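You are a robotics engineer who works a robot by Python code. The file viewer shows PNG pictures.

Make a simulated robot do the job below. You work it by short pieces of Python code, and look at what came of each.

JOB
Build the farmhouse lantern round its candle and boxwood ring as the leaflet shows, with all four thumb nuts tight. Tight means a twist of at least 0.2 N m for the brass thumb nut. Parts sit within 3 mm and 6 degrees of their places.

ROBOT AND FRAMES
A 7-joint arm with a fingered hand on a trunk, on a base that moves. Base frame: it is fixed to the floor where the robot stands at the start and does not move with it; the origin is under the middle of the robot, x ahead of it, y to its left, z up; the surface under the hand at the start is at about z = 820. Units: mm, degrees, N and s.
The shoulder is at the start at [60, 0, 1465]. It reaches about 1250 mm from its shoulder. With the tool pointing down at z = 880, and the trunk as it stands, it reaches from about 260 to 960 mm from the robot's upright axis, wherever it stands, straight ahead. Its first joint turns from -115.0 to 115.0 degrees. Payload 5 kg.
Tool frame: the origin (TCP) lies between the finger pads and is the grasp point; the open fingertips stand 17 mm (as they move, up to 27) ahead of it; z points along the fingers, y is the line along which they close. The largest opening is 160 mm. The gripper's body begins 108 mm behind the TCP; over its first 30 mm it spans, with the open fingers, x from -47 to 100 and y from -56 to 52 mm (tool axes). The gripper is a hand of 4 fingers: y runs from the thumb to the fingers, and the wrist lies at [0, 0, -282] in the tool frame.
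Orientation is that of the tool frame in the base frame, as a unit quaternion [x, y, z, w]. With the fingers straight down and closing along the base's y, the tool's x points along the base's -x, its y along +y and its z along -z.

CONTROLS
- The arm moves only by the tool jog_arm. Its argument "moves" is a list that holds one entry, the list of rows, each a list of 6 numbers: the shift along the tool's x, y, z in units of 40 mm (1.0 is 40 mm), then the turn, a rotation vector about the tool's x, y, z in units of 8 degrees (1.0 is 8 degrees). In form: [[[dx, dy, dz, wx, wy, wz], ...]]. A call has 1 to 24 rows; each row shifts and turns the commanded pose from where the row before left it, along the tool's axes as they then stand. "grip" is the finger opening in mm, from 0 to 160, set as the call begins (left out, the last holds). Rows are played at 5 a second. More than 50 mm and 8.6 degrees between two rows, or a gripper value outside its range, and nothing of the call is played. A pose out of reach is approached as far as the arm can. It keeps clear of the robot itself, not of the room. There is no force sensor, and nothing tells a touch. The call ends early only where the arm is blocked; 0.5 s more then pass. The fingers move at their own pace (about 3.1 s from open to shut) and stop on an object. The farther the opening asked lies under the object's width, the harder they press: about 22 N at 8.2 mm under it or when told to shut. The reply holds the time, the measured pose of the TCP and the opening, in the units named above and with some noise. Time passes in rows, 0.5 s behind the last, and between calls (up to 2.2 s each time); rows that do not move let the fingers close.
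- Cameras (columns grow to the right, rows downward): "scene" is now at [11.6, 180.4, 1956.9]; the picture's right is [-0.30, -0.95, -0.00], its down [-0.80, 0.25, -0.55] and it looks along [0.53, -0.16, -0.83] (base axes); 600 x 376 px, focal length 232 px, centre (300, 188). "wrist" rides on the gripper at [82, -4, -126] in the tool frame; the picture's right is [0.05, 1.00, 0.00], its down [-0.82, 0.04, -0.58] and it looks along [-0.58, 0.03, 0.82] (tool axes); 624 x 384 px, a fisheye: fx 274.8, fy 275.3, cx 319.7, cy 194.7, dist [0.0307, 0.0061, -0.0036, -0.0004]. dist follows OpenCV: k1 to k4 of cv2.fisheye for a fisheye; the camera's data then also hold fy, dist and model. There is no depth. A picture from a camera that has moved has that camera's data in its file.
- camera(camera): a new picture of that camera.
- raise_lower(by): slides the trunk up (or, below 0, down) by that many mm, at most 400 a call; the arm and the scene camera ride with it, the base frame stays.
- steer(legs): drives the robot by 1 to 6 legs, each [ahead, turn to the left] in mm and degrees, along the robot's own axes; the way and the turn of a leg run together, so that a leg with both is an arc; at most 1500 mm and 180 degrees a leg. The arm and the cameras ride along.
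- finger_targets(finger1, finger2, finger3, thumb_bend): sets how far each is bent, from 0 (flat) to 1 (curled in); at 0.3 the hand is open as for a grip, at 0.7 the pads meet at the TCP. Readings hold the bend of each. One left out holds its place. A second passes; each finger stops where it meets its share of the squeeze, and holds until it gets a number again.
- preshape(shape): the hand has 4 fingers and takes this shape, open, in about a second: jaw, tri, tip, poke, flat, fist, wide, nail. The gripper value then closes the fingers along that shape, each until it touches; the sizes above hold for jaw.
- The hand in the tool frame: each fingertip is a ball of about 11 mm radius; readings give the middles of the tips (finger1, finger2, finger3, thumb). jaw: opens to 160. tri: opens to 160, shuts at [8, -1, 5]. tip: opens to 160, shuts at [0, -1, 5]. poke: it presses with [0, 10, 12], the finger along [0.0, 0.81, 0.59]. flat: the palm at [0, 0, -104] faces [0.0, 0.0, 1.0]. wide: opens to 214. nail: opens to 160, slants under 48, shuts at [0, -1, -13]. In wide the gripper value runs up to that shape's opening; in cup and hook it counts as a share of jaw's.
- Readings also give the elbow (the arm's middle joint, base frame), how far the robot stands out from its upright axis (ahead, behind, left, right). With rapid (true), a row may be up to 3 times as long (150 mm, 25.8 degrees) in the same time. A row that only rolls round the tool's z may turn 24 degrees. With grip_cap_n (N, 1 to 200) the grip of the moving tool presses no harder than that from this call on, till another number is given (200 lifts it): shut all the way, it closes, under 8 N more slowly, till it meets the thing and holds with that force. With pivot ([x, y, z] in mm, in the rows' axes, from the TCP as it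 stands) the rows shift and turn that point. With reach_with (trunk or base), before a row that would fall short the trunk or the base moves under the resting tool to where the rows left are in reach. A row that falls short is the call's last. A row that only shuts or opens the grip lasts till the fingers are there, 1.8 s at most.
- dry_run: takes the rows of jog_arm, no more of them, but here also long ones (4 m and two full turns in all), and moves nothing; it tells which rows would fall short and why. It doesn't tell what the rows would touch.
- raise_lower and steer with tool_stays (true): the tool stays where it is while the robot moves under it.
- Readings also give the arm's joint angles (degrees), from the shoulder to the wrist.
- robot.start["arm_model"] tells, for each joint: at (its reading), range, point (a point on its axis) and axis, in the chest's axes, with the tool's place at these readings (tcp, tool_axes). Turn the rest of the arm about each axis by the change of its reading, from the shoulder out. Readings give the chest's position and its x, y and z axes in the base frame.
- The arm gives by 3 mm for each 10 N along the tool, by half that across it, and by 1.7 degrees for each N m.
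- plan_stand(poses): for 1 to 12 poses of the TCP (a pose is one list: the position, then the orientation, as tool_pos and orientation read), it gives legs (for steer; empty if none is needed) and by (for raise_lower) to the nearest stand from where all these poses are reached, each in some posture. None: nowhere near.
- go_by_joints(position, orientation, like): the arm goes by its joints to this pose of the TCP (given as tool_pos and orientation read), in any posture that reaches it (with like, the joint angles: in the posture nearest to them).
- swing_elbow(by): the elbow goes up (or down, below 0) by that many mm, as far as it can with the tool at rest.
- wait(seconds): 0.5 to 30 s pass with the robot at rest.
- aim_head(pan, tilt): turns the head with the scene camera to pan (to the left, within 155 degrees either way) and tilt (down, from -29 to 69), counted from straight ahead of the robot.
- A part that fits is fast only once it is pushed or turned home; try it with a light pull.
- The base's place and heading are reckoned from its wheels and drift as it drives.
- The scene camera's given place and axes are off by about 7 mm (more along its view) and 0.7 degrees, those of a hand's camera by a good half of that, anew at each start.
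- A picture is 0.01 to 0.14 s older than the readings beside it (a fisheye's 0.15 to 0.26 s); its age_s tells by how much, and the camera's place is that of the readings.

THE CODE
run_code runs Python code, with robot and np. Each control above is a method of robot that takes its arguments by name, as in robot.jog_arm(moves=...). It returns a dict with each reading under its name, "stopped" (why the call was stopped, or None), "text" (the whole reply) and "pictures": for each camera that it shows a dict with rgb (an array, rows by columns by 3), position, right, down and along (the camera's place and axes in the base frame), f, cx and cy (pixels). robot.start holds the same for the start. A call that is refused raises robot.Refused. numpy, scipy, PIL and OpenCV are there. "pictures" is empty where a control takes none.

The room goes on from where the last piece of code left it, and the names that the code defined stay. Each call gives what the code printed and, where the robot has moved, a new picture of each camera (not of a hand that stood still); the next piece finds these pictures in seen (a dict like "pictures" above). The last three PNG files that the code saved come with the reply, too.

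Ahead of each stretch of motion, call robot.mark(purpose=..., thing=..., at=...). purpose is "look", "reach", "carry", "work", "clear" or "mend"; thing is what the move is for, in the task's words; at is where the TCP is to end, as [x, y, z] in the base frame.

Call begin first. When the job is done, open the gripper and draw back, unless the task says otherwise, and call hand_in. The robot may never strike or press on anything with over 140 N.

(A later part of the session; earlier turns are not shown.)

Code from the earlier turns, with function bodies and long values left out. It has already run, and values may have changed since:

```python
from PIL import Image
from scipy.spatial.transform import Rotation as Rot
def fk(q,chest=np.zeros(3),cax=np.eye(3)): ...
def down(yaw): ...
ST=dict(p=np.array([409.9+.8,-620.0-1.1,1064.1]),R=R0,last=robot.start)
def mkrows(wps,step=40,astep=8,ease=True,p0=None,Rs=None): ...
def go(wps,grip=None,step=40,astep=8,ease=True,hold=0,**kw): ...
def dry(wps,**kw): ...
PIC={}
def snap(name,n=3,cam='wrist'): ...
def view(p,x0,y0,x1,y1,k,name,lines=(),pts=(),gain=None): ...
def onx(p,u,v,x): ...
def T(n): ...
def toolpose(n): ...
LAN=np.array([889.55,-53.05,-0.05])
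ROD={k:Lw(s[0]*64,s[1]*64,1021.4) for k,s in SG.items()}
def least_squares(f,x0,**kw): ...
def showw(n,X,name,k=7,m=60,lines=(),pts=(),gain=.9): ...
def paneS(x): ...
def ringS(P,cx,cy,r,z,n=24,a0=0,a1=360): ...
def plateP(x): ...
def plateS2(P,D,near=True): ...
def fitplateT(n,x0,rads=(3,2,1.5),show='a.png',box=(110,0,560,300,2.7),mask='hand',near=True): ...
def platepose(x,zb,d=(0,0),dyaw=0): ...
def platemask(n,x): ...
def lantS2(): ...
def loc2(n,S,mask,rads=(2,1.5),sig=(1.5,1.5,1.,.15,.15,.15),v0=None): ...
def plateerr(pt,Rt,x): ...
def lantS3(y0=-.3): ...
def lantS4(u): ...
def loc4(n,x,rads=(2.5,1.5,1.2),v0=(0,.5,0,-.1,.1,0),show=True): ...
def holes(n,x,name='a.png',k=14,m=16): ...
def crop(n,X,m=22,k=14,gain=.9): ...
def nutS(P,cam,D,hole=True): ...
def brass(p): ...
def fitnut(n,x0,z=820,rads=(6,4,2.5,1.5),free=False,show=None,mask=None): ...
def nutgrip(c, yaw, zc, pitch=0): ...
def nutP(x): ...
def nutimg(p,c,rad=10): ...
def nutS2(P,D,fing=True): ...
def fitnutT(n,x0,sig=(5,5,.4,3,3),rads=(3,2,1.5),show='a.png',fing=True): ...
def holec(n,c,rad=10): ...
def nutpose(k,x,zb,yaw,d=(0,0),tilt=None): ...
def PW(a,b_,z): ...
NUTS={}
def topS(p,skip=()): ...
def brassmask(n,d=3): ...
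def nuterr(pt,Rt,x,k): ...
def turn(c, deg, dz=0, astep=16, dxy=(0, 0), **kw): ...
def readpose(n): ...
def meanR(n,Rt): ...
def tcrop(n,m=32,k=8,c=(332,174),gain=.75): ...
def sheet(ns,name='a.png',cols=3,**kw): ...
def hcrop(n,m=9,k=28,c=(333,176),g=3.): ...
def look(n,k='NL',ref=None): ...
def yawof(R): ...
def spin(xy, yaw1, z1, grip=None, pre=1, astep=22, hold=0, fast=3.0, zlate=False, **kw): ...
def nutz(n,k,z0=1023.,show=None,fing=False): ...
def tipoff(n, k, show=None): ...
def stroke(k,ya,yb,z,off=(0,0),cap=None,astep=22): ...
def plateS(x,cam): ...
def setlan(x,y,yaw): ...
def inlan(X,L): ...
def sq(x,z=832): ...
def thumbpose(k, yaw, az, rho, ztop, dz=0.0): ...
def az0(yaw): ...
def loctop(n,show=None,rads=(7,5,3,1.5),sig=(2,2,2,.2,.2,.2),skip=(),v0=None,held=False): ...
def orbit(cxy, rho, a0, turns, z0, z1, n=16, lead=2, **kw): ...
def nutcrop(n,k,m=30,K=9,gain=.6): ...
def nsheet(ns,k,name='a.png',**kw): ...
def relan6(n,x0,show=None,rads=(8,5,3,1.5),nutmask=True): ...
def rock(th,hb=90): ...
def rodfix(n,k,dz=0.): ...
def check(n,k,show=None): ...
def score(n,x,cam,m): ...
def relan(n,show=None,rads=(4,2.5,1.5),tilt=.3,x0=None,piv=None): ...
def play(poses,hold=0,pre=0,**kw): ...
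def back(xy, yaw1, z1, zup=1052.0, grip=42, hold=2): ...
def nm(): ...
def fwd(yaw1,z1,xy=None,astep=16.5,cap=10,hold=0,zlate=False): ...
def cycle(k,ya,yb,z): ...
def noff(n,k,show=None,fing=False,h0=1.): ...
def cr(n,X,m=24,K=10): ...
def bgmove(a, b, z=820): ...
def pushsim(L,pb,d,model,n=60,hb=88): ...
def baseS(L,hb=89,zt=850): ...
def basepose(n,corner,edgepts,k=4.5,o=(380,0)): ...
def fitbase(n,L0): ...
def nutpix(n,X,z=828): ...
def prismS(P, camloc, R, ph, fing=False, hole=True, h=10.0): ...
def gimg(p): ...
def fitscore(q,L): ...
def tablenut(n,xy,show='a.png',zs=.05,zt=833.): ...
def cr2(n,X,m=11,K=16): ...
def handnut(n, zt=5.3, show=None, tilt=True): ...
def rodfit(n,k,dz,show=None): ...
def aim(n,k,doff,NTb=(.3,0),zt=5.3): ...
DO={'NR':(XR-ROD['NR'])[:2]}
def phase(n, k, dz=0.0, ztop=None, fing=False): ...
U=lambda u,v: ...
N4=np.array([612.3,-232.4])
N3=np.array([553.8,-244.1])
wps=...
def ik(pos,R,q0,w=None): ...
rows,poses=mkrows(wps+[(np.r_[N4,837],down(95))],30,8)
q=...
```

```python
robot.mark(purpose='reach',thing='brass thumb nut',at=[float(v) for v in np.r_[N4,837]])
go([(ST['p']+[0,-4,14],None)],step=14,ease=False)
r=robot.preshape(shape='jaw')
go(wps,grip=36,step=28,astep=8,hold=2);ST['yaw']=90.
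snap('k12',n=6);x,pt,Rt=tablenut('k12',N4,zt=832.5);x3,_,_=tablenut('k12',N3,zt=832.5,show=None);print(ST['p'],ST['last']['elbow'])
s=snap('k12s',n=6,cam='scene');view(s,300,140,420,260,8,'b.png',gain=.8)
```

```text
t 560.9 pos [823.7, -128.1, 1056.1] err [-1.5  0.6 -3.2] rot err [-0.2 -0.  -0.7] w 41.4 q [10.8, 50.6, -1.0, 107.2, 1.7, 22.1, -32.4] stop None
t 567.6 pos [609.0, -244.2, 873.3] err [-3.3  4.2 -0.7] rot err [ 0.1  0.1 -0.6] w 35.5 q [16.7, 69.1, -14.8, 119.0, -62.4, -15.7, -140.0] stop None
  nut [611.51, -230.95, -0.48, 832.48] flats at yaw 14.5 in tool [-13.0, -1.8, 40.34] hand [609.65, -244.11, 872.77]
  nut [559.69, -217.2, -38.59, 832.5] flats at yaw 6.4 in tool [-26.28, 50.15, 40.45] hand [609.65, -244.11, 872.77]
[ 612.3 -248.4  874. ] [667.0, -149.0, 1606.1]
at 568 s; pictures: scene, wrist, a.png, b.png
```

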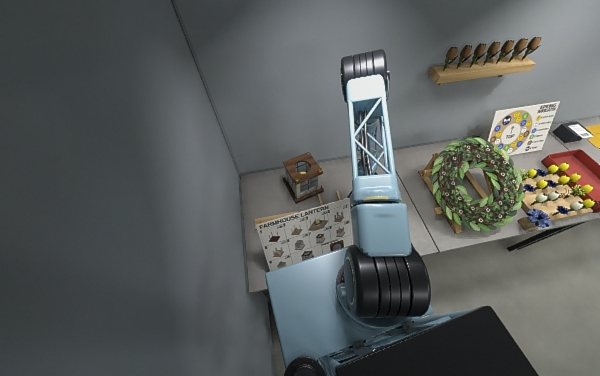

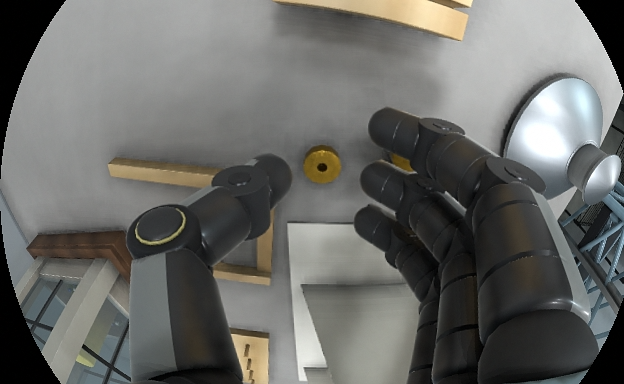

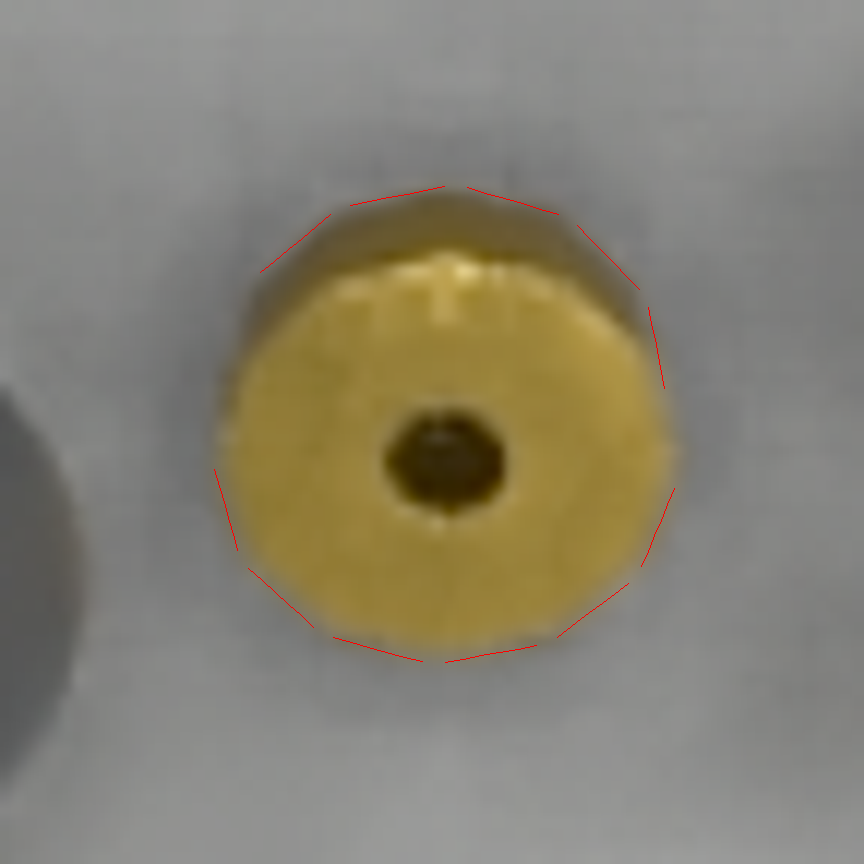

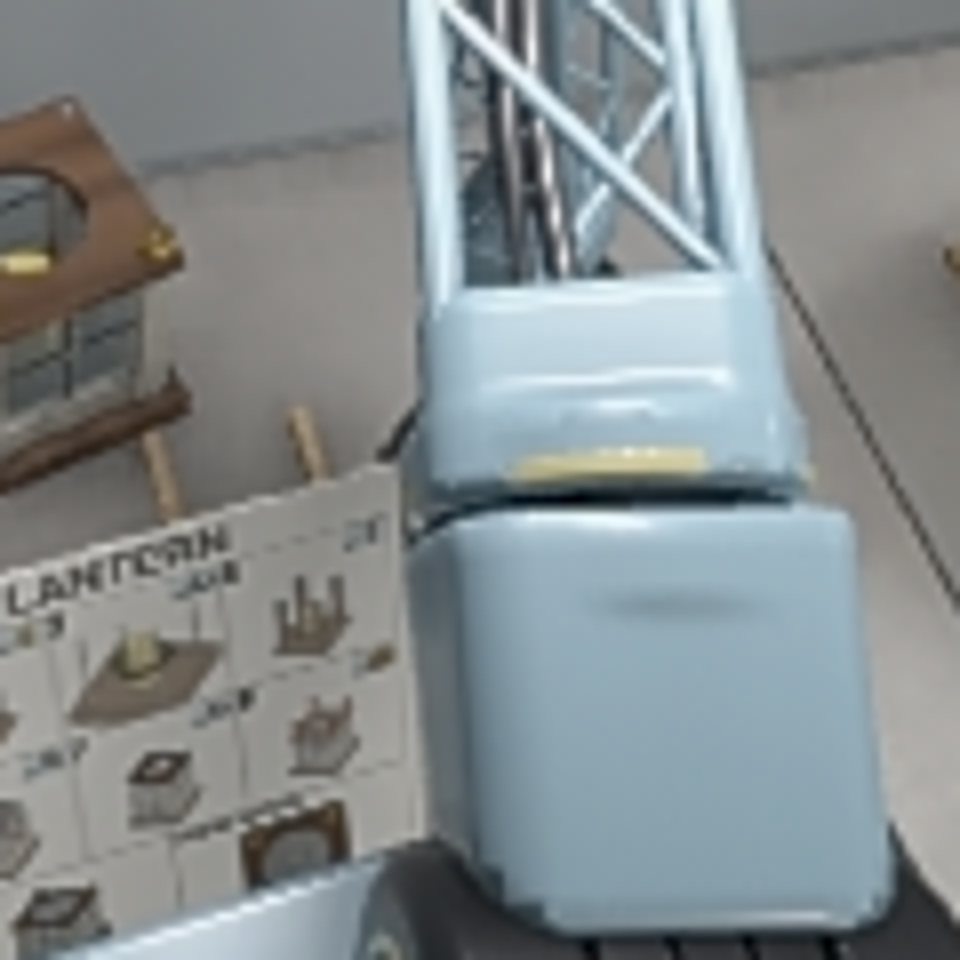

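```python
tg=np.r_[ST['p'][:2]+(x[:2]-pt[:2]),839.5]
go([(np.r_[tg[:2],856],down(100)),(tg,down(101))],step=8,astep=4,hold=2);ST['yaw']=101.
snap('k13',n=6);x,pt,Rt=tablenut('k13',x[:2],zt=832.5);print(ST['p'],ST['last']['fingertips'])
```

```text
t 569.7 pos [613.4, -234.4, 839.6] err [-0.8  0.8  0.1] rot err [-0.2 -0.1 -1. ] w 35.0 q [10.9, 74.5, -18.6, 116.7, -60.5, -20.5, -147.1] stop None
  nut [611.58, -230.72, 37.36, 832.46] flats at yaw 22.4 in tool [-2.95, 0.59, 6.62] hand [612.67, -233.52, 839.08]
[ 614.2 -235.2  839.5] [[30.4, 27.3, 6.2], [0.6, 27.8, 6.9], [-29.8, 28.1, 5.5], [0.2, -28.8, 4.2]]
at 570 s; pictures: scene, wrist, a.png
```

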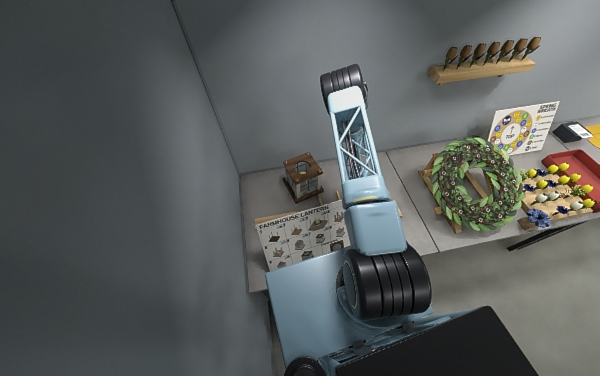

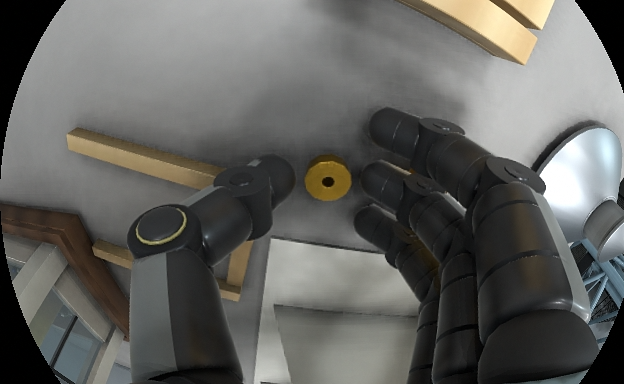

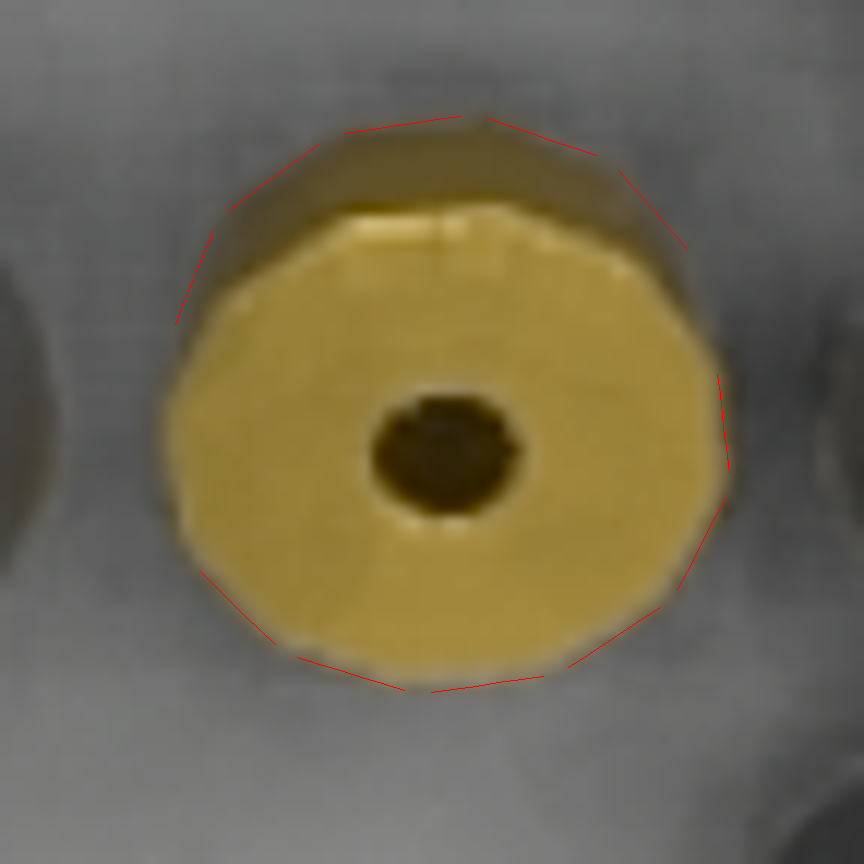

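```python
tg=ST['p']+Rt.apply([-3.,0.3,0])+[0,0,-2.6]
play([(tg+[0,0,1.5],down(104)),(tg,down(106))]);ST['yaw']=106.
play([],hold=4,pre=1,grip=10,grip_cap_n=10)
snap('k14',n=6);print(toolpose('k14')[0]);handnut('k14')
robot.mark(purpose='carry',thing='brass thumb nut',at=[float(v) for v in np.r_[ROD['FL'][:2],1030]])
go([(ST['p']+[0,-2,8],None),(ST['p']+[6,-22,45],None)],step=14,hold=1)
snap('k15',n=6);handnut('k15');sheet(['k13','k14','k15'],m=34,k=7,c=(330,176));print(ST['last']['fingertips'])
```

```text
t 570.5 pos [613.1, -236.0, 840.3] err [-0.2 -3.7  3.4] rot err [-0.4 -0.4 -1.9] w 35.9 q [9.2, 75.1, -20.3, 116.8, -60.5, -22.2, -150.2] stop None
  elbow [691.6, -95.5, 1557.1] tips [[30.4, 27.3, 6.2], [0.0, 29.1, 7.6], [-29.8, 28.1, 5.5], [0.6, -30.8, 4.4]]
t 572.3 pos [612.8, -228.5, 837.3] err [-0.5  3.8  0.4] rot err [-0.4  0.3 -0.5] w 21.2 q [8.9, 75.1, -19.9, 116.8, -61.3, -21.6, -150.2] stop None
  elbow [697.6, -93.2, 1553.6] tips [[30.5, 15.9, 3.8], [0.3, 21.3, 6.6], [-30.3, 16.9, 5.1], [0.1, -19.8, 3.2]]
[ 611.7 -228.7  839. ]
  k14 nut top in tool [-0.4, 1.85, 5.3] phase 18.0 tilt -0.6
t 573.8 pos [617.4, -251.1, 881.3] err [-1.9  3.2 -0.6] rot err [-0.3  0.  -0.7] w 19.3 q [13.2, 69.1, -18.5, 118.7, -69.0, -18.2, -147.3] stop None
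  k15 nut top in tool [0.37, 0.87, 5.3] phase 16.3 tilt -0.8
[[29.3, 18.0, 5.8], [0.0, 21.6, 6.9], [-29.9, 19.2, 6.3], [0.3, -22.1, 4.2]]
at 574 s; pictures: scene, wrist, a.png
```

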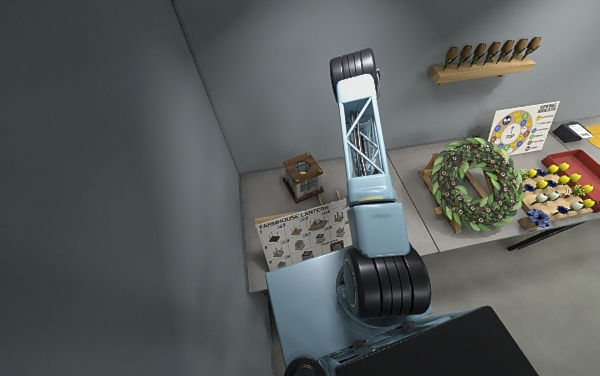

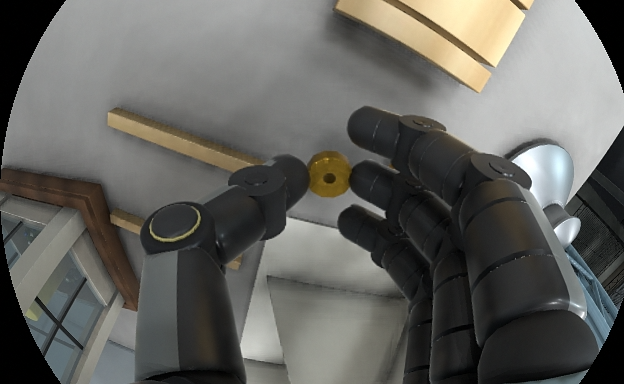

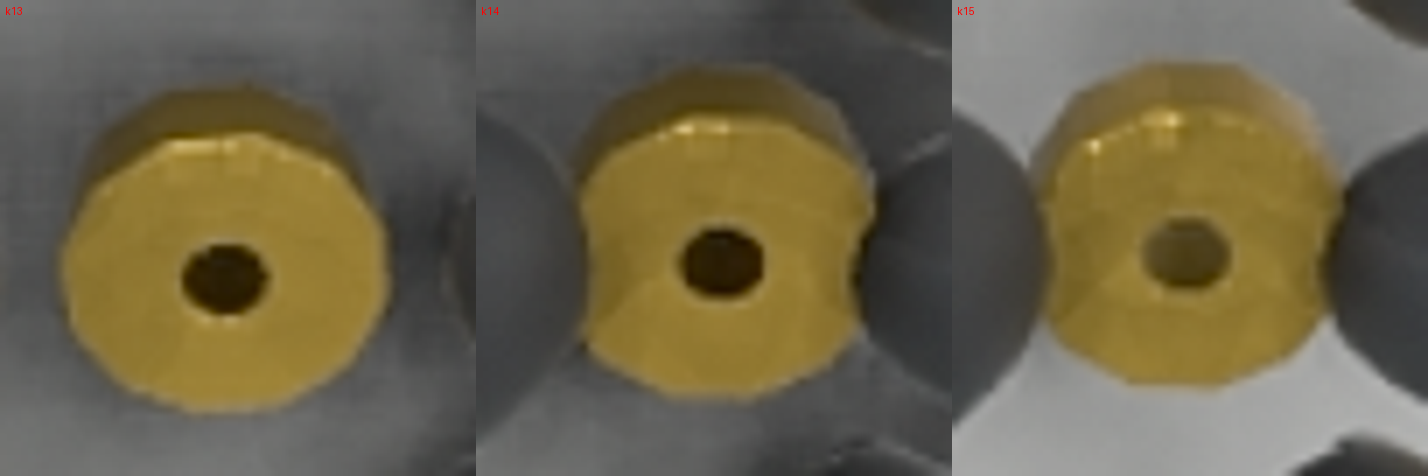

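```python
R=down(126);tg=np.r_[ROD['FL'][:2],1067.]-R.apply([.5,.9,0])
go([(np.r_[660,-275,985],down(104)),(np.r_[770,-215,1072],down(108)),(tg+[-8,-10,3],down(125)),(tg,R)],step=32,hold=2);ST['yaw']=126.
snap('k16',n=6);x=relan('k16',show='a.png',piv=LAN[:2]);setlan(*x[:3]);NT,tl=handnut('k16');XR=rodfit('k16','FL',x[3],'b.png')
pt,Rt=toolpose('k16');pt=pt-[0,0,x[3]];print(pt,'rod in tool',Rt.inv().apply(XR-pt),'lean',np.degrees(Rt.apply([0,0,-1])[:2]),ST['last']['elbow'])
```

```text
t 578.6 pos [935.3, 23.3, 1064.4] err [ 1.7  0.2 -2.6] rot err [-0.1 -0.2 -0.6] w 19.0 q [-26.3, 62.9, -36.4, 91.1, -129.7, -43.4, -68.8] stop None
fit [880.4, -49.77, 8.91, -1.23, 0.11, 0.02] sd [0.04, 0.08, 0.05, 0.1, 0.16, 0.07] n 289 med 0.09
  k16 nut top in tool [0.49, 0.52, 5.3] phase 14.1 tilt -0.1
  rod FL - model [ 0.5 -0.4] in lantern [ 0.4 -0.5] r 3.16
[ 935.4   23.7 1065. ] rod in tool [-0.1  1.5 43.6] lean [-0.1 -0.1] [633.5, 179.3, 1660.8]
at 579 s; pictures: scene, wrist, a.png, b.png
```

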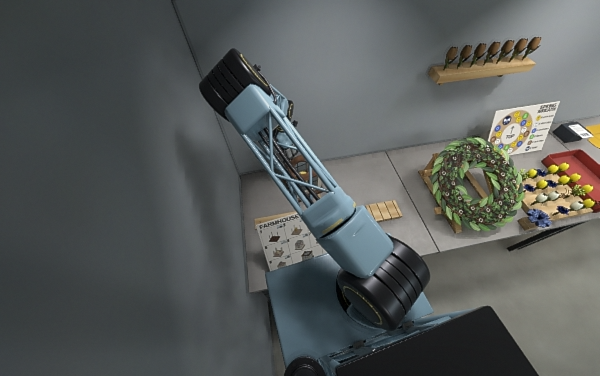

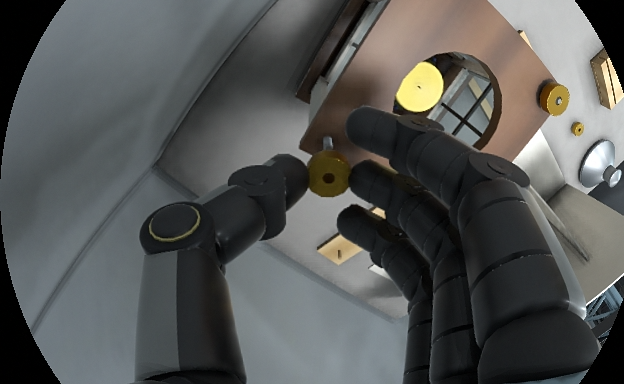

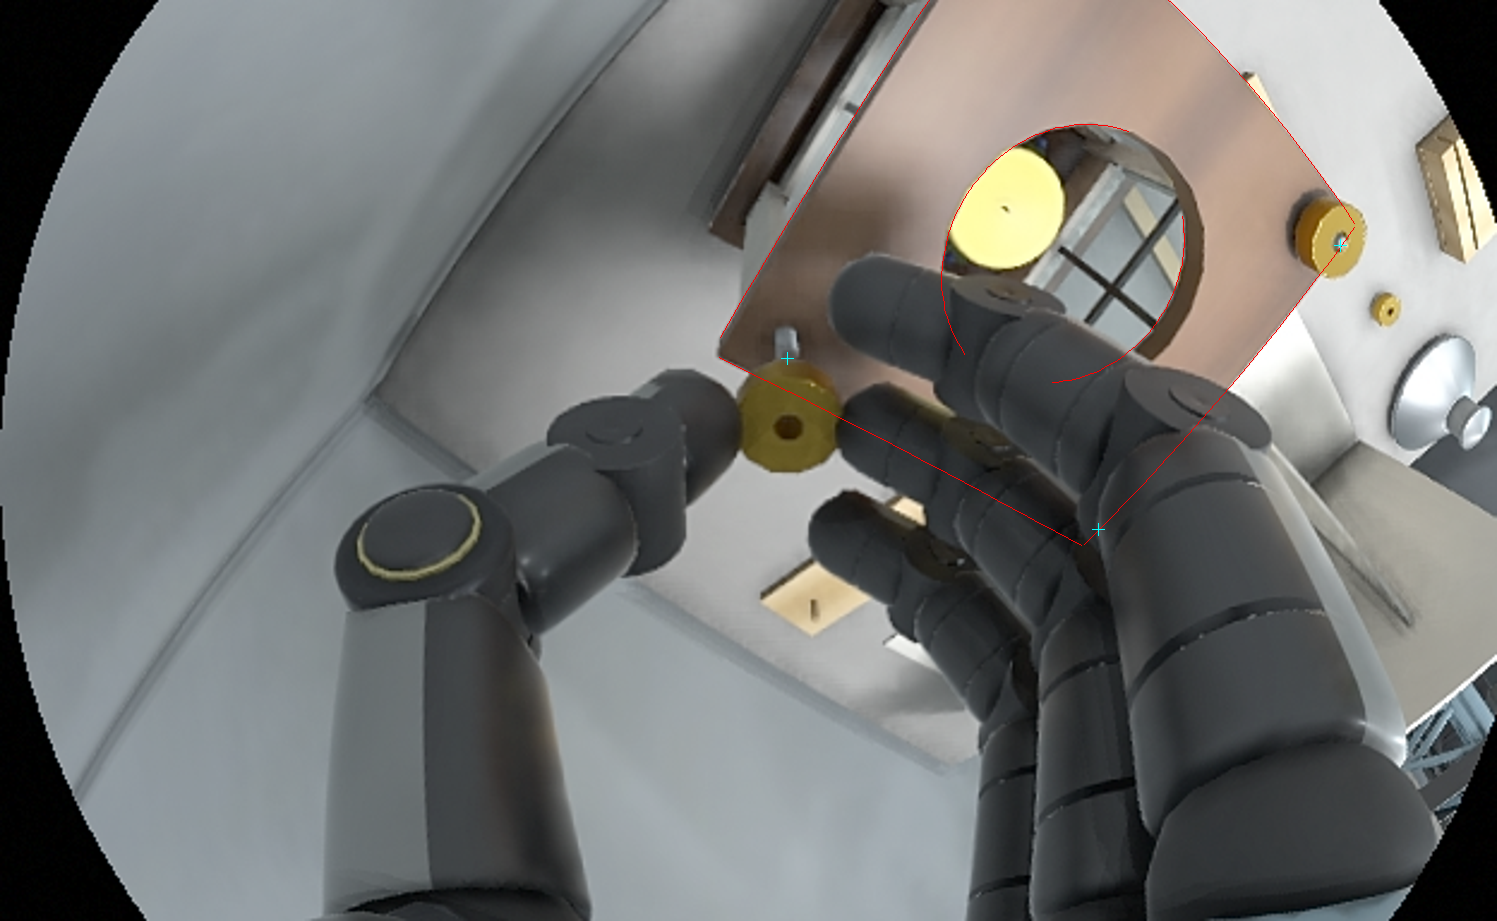

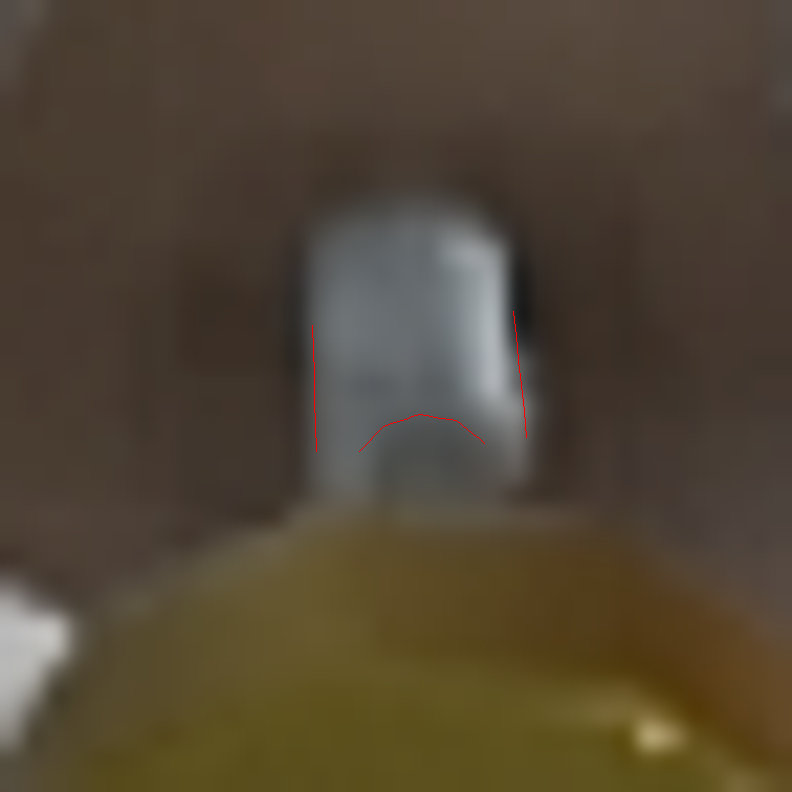

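```python
CH=np.array(ST['last']['chest position'])
def wallclear(P):return (293.2+(1084.6-P[0])*.107-P[1])*.994
def simpath(wps,q0,p0,R0_,step=15,astep=4,every=8,quiet=False):
    q=np.array(q0,float);rows,poses=mkrows(wps,step,astep,False,p0=np.array(p0,float),Rs=R0_);out=[]
    for i,(p_,R_) in enumerate(poses):
        q=ik(p_,R_,q);el=fk(q,CH)[2][3];out.append((p_,q,el))
        if not quiet and(i%every==0 or i==len(poses)-1):print(p_.round(0),round(yawof(R_)),q.round(0),el.round(0),'wall',round(wallclear(el)))
    return q,out
qn=np.array(ST['last']['joint angles']);pF=np.r_[ROD['FL'][:2],1028]
print('check on NL');simpath([(np.r_[801,-43,1029],down(a)) for a in(0,-120,-235)],[29.3,58.0,31.5,111.6,-63.1,30.1,-161.3],[801,-43,1029],down(120),every=30)
print('now');simpath([(pF,down(a)) for a in(126,40,-50)],qn,ST['p'],ST['R']);
```

```text
check on NL
[ 801.  -43. 1029.] 116 [  30.   58.   31.  112.  -62.   30. -159.] [ 606. -197. 1701.] wall 538
[ 801.  -43. 1029.] -4 [ 11.  52.   8. 112. -21.  18. -72.] [ 625.  -72. 1738.] wall 412
[ 801.  -43. 1029.] -123 [ -6.  52. -12. 112.  30.  19.   2.] [ 632.   33. 1735.] wall 307
[ 801.  -43. 1029.] 125 [-23.  58. -33. 112.  64.  31.  88.] [ 630.  150. 1695.] wall 191
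now
[ 934.   23. 1052.] 126 [ -26.   64.  -36.   91. -129.  -43.  -70.] [ 639.  180. 1654.] wall 160
[ 934.   23. 1028.] 101 [ -28.   67.  -39.   90. -123.  -44.  -48.] [ 643.  198. 1625.] wall 141
[ 934.   23. 1028.] 69 [ -31.   70.  -44.   90. -118.  -47.  -19.] [ 639.  220. 1607.] wall 120
[ 934.   23. 1028.] 37 [ -33.   72.  -48.   90. -113.  -50.   11.] [ 634.  238. 1590.] wall 103
[ 934.   23. 1028.] 6 [ -35.   74.  -52.   90. -110.  -53.   41.] [ 631.  252. 1574.] wall 89
[ 934.   23. 1028.] -26 [ -36.   76.  -55.   90. -107.  -56.   72.] [ 627.  264. 1559.] wall 78
[ 934.   23. 1028.] -50 [ -37.   78.  -57.   90. -105.  -57.   95.] [ 625.  271. 1549.] wall 71
at 579 s; pictures: none, as the robot has not moved
```

```python
DO['FL']=(XR-ROD['FL'])[:2]*.8
e=ROD['FL']+np.r_[DO['FL'],0]-(pt+Rt.apply([.7,.6,17.8]));print(e)
tg=np.r_[ST['p'][:2]+e[:2],1044.2]
robot.mark(purpose='carry',thing='brass thumb nut',at=[float(v) for v in np.r_[tg[:2],1029]])
go([(tg,None)],step=7,hold=2)
e,pt,Rt=aim('k17','FL',DO['FL']);sheet(['k16','k17'],cols=2,m=34,c=(330,176))
```

```text
[ -1.2   0.3 -25.8]
t 580.0 pos [933.2, 23.5, 1041.9] err [ 0.8  0.1 -2.3] rot err [-0.1 -0.2 -0.7] w 19.0 q [-25.7, 64.5, -35.4, 90.7, -128.6, -42.1, -69.5] stop None
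fit [880.05, -49.66, 8.96, 0.14, 0.05, 0.13] sd [0.04, 0.07, 0.04, 0.15, 0.12, 0.07] n 307 med 0.06
  k17 nut top in tool [0.52, 0.44, 5.3] phase 13.8 tilt 0.7
  hand [933.98, 23.45, 1043.5] rod tip - nut underside: world [-0.46, 0.62, -4.3] tool [-0.76, 0.04, 4.3] cmd-act [-1.57, -0.1, 0.7]
at 580 s; pictures: scene, wrist, a.png
```

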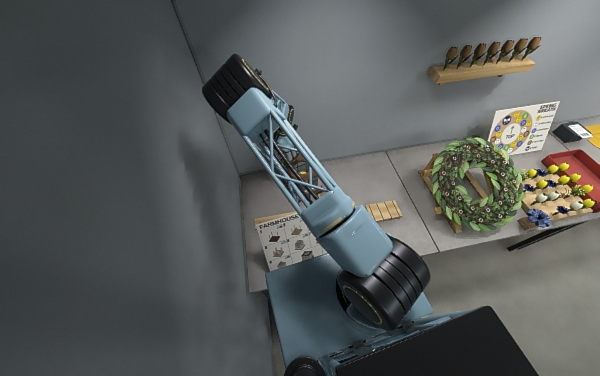

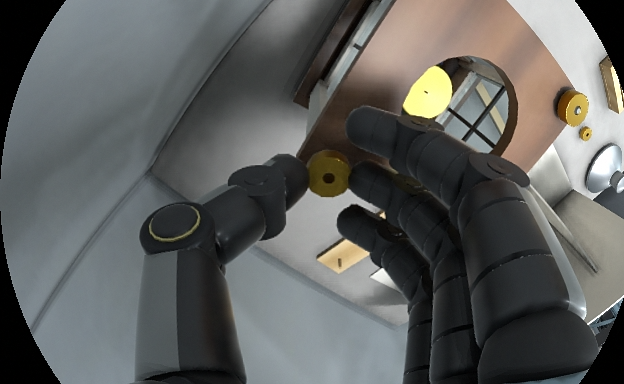

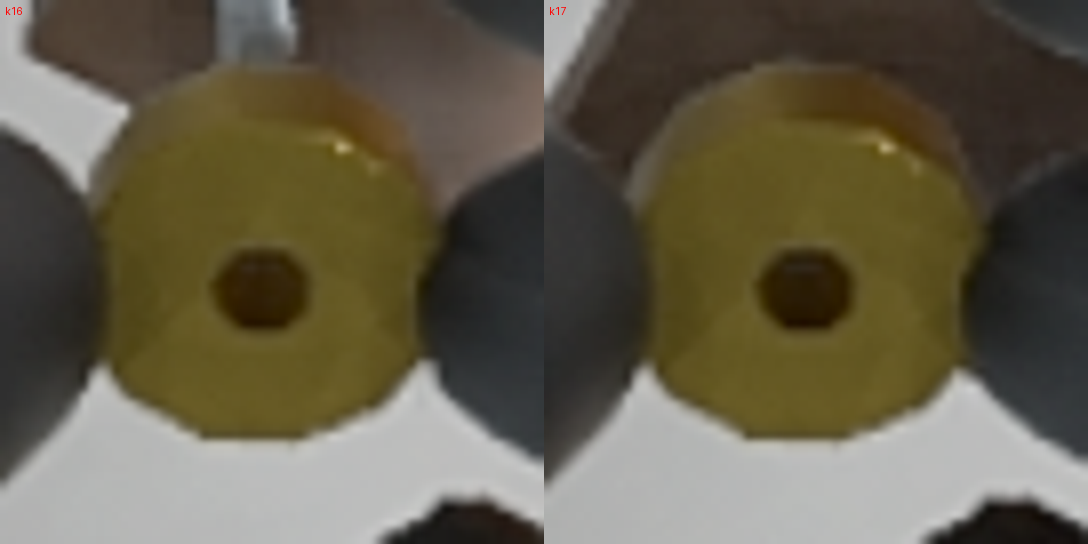

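```python
tg=ST['p']+[e[0],e[1],-8.3]
go([(ST['p']+[e[0],e[1],-2],None),(tg,None)],step=2.5,hold=1)
e,pt,Rt=aim('k18','FL',DO['FL']);sheet(['k17','k18'],cols=2,m=34,c=(330,176))
```

```text
t 581.4 pos [934.3, 25.0, 1034.0] err [ 2.4  1.  -1.9] rot err [-0.1 -0.2 -0.7] w 19.0 q [-25.5, 65.2, -35.0, 90.3, -128.3, -41.6, -69.6] stop None
fit [880.05, -49.59, 8.87, -0.4, -0.04, 0.18] sd [0.03, 0.06, 0.04, 0.1, 0.11, 0.06] n 305 med 0.09
  k18 nut top in tool [0.43, 0.55, 5.3] phase 17.8 tilt 2.7
  hand [934.46, 24.27, 1035.27] rod tip - nut underside: world [-0.68, -0.22, 3.94] tool [-0.22, 0.67, -3.94] cmd-act [-2.52, -0.3, 0.63]
at 581 s; pictures: scene, wrist, a.png
```

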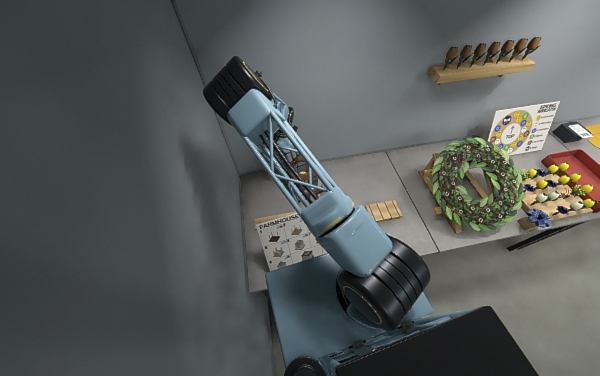

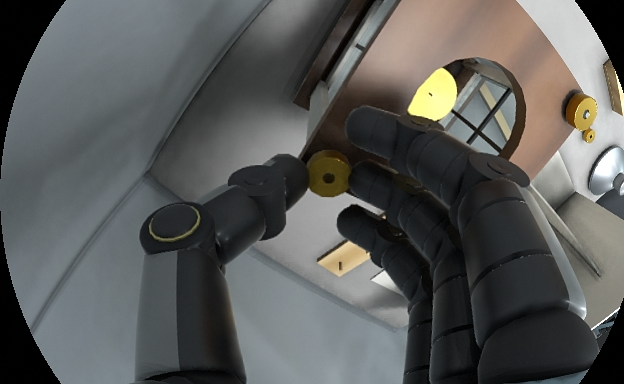

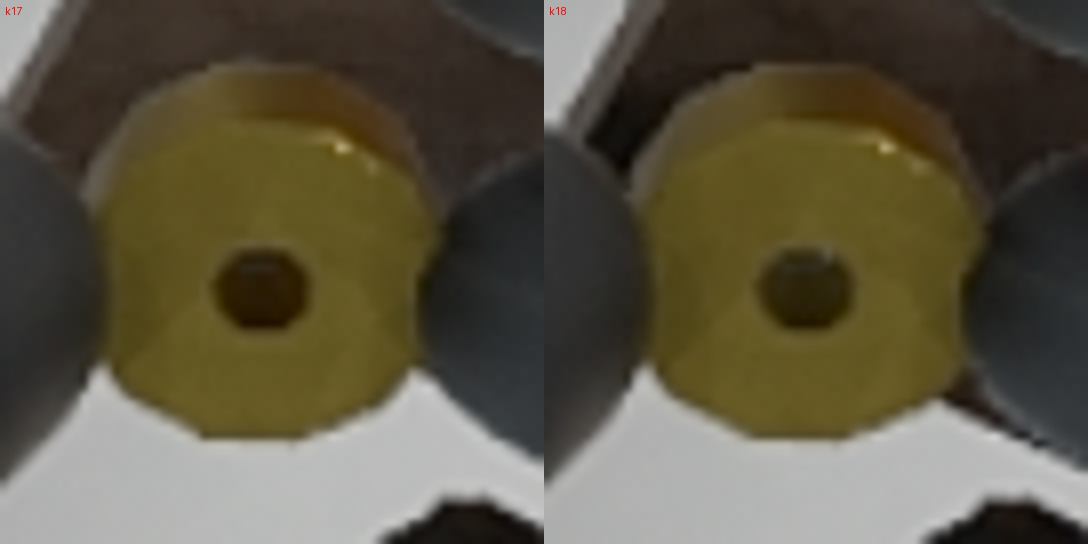

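```python
tg=ST['p']+[-.4,0,-7.4]
go([(tg,None)],step=2.5,hold=1)
e,pt,Rt=aim('k19','FL',DO['FL']);tipoff('k19','FL')
if e[2]>8.5:
    NUTS['FL']=1012.
    c=ST['p'][:2]+ST['R'].apply([.6,.6,0])[:2]
    robot.mark(purpose='work',thing='brass thumb nut',at=[float(v) for v in ST['p']])
    r=turn(c,-51,dz=0,astep=10,hold=1);ST['yaw']=75.;print(r['elbow'],wallclear(r['elbow']))
    snap('k20',n=4);sheet(['k18','k19','k20'],m=34,c=(330,176),k=7)
HANDPTS=np.array([[x_,y_,z_] for x_,y_,z_ in[(30,31,17),(-30,31,17),(0,-34,17),(42,68,-55),(-42,68,-55),(0,-80,-55),(103,20,-126),(103,-20,-126),(103,0,-165),(-50,57,-140),(-50,-57,-140),(50,57,-140),(50,-57,-140)]],float)
def backclear(P):return (1054+.106*P[...,1]-P[...,0])*.994
def jointpath(q0,q1,n=30):
    o=[]
    for f in np.linspace(0,1,n):
        q=np.array(q0)+(np.array(q1)-q0)*f;p_,M,pts=fk(q,CH);H=HANDPTS@M.T+p_;o.append((backclear(H).min(),H[:,2].min(),wallclear(pts[3]),p_[0],p_[1]))
    o=np.array(o);return 'back wall %.0f lowest %.0f elbow wall %.0f x %.0f..%.0f y %.0f..%.0f'%(o[:,0].min(),o[:,1].min(),o[:,2].min(),o[:,3].min(),o[:,3].max(),o[:,4].min(),o[:,4].max())
qn=np.array(ST['last']['joint angles'])
for ps,pe in[((900,20,1090),(800,0,1100)),((850,10,1090),(850,10,1090)),((820,0,1100),(820,0,1100)),((880,15,1080),(760,0,1130)),((933,22,1075),(700,0,1150))]:
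    qs,_=simpath([(np.r_[ST['p'][:2],1060],None),(np.array(ps,float),None)],qn,ST['p'],ST['R'],quiet=True)
    qe=ik(np.array(pe,float),down(110),[20,58,30,110,-58,32,-155]);print(ps,pe,qs.round(),qe.round(),jointpath(qs,qe))
```

```text
t 582.9 pos [934.6, 25.9, 1029.1] err [3.1 1.9 0.6] rot err [-0.  -0.3 -0.5] w 18.3 q [-25.4, 65.6, -34.7, 90.3, -128.0, -41.1, -69.8] stop None
fit [879.92, -50.95, 8.48, -1.55, -0.63, 0.6] sd [0.1, 0.09, 0.08, 0.22, 0.14, 0.08] n 256 med 0.15
  k19 nut top in tool [1.12, 1.07, 5.3] phase 9.6 tilt 3.1
  hand [934.35, 24.16, 1031.81] rod tip - nut underside: world [-0.25, -0.99, 7.4] tool [0.66, 0.72, -7.41] cmd-act [-2.81, -0.19, -3.31]
  tip-hole px [ 0.7 -2. ] hole rows (np.float64(12.5), np.float64(22.875)) tip rows (np.float64(12.5), np.float64(18.0))
(900, 20, 1090) (800, 0, 1100) [ -28.   58.  -37.   98. -130.  -42.  -72.] [  27.   50.   34.  114.  -53.   32. -156.] back wall 70 lowest 1008 elbow wall 159 x 800..937 y -12..29
(850, 10, 1090) (850, 10, 1090) [ -28.   55.  -35.  106. -128.  -37.  -76.] [  26.   54.   35.  106.  -51.   37. -158.] back wall 81 lowest 1002 elbow wall 167 x 850..928 y -4..25
(820, 0, 1100) (820, 0, 1100) [ -27.   52.  -35.  111. -127.  -35.  -79.] [  27.   52.   35.  111.  -52.   34. -157.] back wall 115 lowest 1015 elbow wall 176 x 820..890 y -13..12
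(880, 15, 1080) (760, 0, 1130) [ -27.   58.  -36.  101. -129.  -39.  -74.] [  29.   45.   35.  121.  -52.   31. -155.] back wall 91 lowest 1019 elbow wall 162 x 760..905 y -9..24
(933, 22, 1075) (700, 0, 1150) [ -26.   62.  -37.   92. -130.  -44.  -69.] [  30.   39.   35.  129.  -52.   27. -152.] back wall 39 lowest 1024 elbow wall 159 x 700..935 y -6..27
at 583 s; pictures: scene, wrist
```

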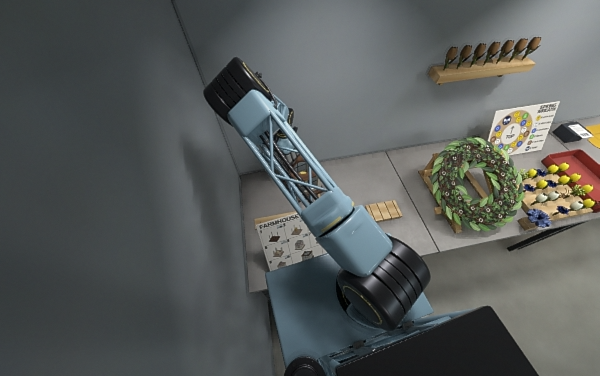

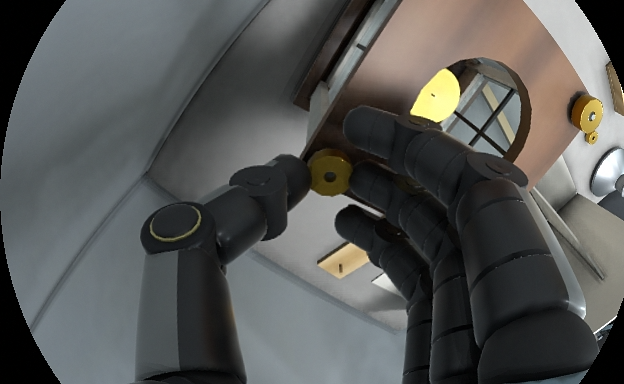

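```python
import inspect
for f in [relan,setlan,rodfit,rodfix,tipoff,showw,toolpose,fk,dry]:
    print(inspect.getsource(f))
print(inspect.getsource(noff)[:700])
print({k:v for k,v in ST['last'].items() if k not in('pictures',)})
Image.fromarray(PIC['k19']['rgb']).resize((1248,768),Image.LANCZOS).save('a.png')
```

```text
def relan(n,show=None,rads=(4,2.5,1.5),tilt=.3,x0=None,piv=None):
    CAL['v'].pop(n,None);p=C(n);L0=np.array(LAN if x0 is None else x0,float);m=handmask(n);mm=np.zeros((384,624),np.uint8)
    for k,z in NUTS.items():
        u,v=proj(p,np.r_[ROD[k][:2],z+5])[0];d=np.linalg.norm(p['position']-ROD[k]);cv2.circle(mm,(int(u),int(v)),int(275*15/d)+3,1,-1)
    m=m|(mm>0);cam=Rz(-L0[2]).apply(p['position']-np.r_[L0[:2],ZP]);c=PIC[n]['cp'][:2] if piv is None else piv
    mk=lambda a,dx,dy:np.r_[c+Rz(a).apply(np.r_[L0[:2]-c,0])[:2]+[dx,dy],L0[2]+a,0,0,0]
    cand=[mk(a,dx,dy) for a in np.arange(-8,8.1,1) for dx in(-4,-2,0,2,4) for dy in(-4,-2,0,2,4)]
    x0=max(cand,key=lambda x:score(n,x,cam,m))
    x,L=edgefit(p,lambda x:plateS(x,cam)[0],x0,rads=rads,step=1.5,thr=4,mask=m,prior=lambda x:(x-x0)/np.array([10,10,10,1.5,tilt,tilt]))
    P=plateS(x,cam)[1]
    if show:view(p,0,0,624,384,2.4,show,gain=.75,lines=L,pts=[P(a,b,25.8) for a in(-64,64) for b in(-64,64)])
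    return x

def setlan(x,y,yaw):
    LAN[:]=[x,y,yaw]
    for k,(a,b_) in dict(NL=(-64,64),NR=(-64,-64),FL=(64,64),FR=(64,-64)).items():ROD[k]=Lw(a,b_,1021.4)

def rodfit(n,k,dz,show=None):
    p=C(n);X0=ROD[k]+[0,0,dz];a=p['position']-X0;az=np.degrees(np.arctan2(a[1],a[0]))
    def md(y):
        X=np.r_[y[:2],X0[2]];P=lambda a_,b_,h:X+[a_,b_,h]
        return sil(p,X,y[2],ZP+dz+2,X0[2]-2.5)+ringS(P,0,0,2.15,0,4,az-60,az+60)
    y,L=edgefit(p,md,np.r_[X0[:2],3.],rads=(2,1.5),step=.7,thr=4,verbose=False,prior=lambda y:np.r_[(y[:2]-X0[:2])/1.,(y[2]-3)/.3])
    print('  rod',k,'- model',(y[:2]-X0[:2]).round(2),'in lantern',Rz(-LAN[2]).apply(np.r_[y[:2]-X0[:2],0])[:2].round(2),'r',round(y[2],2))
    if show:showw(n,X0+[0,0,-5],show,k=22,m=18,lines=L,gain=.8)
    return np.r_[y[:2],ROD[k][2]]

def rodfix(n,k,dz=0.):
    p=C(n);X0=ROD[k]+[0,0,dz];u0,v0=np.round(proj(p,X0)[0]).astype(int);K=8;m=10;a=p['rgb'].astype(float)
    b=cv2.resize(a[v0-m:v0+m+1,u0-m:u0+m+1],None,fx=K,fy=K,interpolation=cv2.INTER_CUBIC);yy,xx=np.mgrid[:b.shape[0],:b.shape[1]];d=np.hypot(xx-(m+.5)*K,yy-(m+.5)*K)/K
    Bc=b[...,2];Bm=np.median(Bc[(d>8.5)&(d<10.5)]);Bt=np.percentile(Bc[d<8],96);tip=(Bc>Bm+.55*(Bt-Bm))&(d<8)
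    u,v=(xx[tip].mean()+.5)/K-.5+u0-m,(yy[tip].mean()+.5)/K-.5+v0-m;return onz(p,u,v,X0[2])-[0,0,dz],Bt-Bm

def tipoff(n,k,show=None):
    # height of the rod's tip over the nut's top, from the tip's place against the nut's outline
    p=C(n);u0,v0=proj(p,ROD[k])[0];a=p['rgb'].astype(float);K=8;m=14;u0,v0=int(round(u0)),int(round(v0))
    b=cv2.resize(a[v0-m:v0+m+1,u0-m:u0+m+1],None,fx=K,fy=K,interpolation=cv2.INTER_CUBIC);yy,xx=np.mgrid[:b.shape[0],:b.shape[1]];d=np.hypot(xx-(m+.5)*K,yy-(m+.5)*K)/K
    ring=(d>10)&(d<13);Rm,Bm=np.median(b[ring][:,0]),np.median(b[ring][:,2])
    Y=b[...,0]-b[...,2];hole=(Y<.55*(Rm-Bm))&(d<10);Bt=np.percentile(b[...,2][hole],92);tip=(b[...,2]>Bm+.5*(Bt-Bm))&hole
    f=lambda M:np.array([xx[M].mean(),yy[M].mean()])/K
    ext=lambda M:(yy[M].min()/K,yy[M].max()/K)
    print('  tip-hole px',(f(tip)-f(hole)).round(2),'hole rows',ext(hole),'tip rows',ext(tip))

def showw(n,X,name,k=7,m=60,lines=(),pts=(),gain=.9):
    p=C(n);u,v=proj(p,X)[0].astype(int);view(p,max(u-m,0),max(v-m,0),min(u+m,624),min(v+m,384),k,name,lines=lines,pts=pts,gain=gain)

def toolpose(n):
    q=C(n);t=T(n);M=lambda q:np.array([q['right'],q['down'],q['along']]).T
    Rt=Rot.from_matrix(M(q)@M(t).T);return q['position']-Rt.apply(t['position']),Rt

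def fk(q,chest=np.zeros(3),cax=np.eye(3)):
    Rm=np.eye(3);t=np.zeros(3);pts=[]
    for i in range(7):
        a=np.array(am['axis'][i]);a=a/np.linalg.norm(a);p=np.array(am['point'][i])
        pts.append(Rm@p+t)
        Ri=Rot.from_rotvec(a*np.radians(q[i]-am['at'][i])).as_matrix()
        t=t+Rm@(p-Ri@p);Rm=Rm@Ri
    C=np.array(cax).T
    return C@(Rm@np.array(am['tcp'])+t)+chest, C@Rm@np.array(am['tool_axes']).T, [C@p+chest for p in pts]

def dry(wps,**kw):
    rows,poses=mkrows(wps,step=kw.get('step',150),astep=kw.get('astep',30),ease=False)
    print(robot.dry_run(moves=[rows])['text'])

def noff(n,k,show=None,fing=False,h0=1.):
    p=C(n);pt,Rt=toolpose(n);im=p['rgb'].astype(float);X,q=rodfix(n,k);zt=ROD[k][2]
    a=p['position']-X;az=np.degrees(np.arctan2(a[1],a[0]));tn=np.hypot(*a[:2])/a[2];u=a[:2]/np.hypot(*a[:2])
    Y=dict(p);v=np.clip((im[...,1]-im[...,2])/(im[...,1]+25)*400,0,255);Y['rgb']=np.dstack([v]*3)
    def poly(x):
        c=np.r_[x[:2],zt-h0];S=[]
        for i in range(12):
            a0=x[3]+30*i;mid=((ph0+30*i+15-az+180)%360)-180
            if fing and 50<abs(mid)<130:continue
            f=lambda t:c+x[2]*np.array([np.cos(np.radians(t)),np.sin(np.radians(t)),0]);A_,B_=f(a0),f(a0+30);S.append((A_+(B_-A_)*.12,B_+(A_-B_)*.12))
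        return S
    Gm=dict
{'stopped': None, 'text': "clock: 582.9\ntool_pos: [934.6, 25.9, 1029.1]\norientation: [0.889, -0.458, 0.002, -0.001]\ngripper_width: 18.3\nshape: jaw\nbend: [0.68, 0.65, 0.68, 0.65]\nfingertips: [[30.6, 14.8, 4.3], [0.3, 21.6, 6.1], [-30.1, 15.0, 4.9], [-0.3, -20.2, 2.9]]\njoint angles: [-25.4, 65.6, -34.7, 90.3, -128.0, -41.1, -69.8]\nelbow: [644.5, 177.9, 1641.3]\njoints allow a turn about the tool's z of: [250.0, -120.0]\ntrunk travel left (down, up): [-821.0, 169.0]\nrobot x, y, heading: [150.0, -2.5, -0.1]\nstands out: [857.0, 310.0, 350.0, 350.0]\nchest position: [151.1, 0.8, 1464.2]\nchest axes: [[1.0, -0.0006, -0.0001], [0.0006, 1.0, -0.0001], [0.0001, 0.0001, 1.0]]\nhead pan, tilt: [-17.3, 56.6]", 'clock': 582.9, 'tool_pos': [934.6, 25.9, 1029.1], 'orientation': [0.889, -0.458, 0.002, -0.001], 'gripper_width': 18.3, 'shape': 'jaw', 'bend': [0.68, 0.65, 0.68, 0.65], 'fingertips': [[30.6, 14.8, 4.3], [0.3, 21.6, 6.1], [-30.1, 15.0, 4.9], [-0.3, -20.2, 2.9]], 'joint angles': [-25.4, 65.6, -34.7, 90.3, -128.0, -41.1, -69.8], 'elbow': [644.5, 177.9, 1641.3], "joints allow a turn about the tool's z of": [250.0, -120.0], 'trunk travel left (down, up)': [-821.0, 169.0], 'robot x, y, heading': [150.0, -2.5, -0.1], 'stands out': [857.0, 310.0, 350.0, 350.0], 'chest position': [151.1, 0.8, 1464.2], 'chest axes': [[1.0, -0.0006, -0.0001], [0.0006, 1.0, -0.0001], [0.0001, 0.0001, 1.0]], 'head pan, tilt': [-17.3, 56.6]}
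at 583 s; pictures: a.png
```

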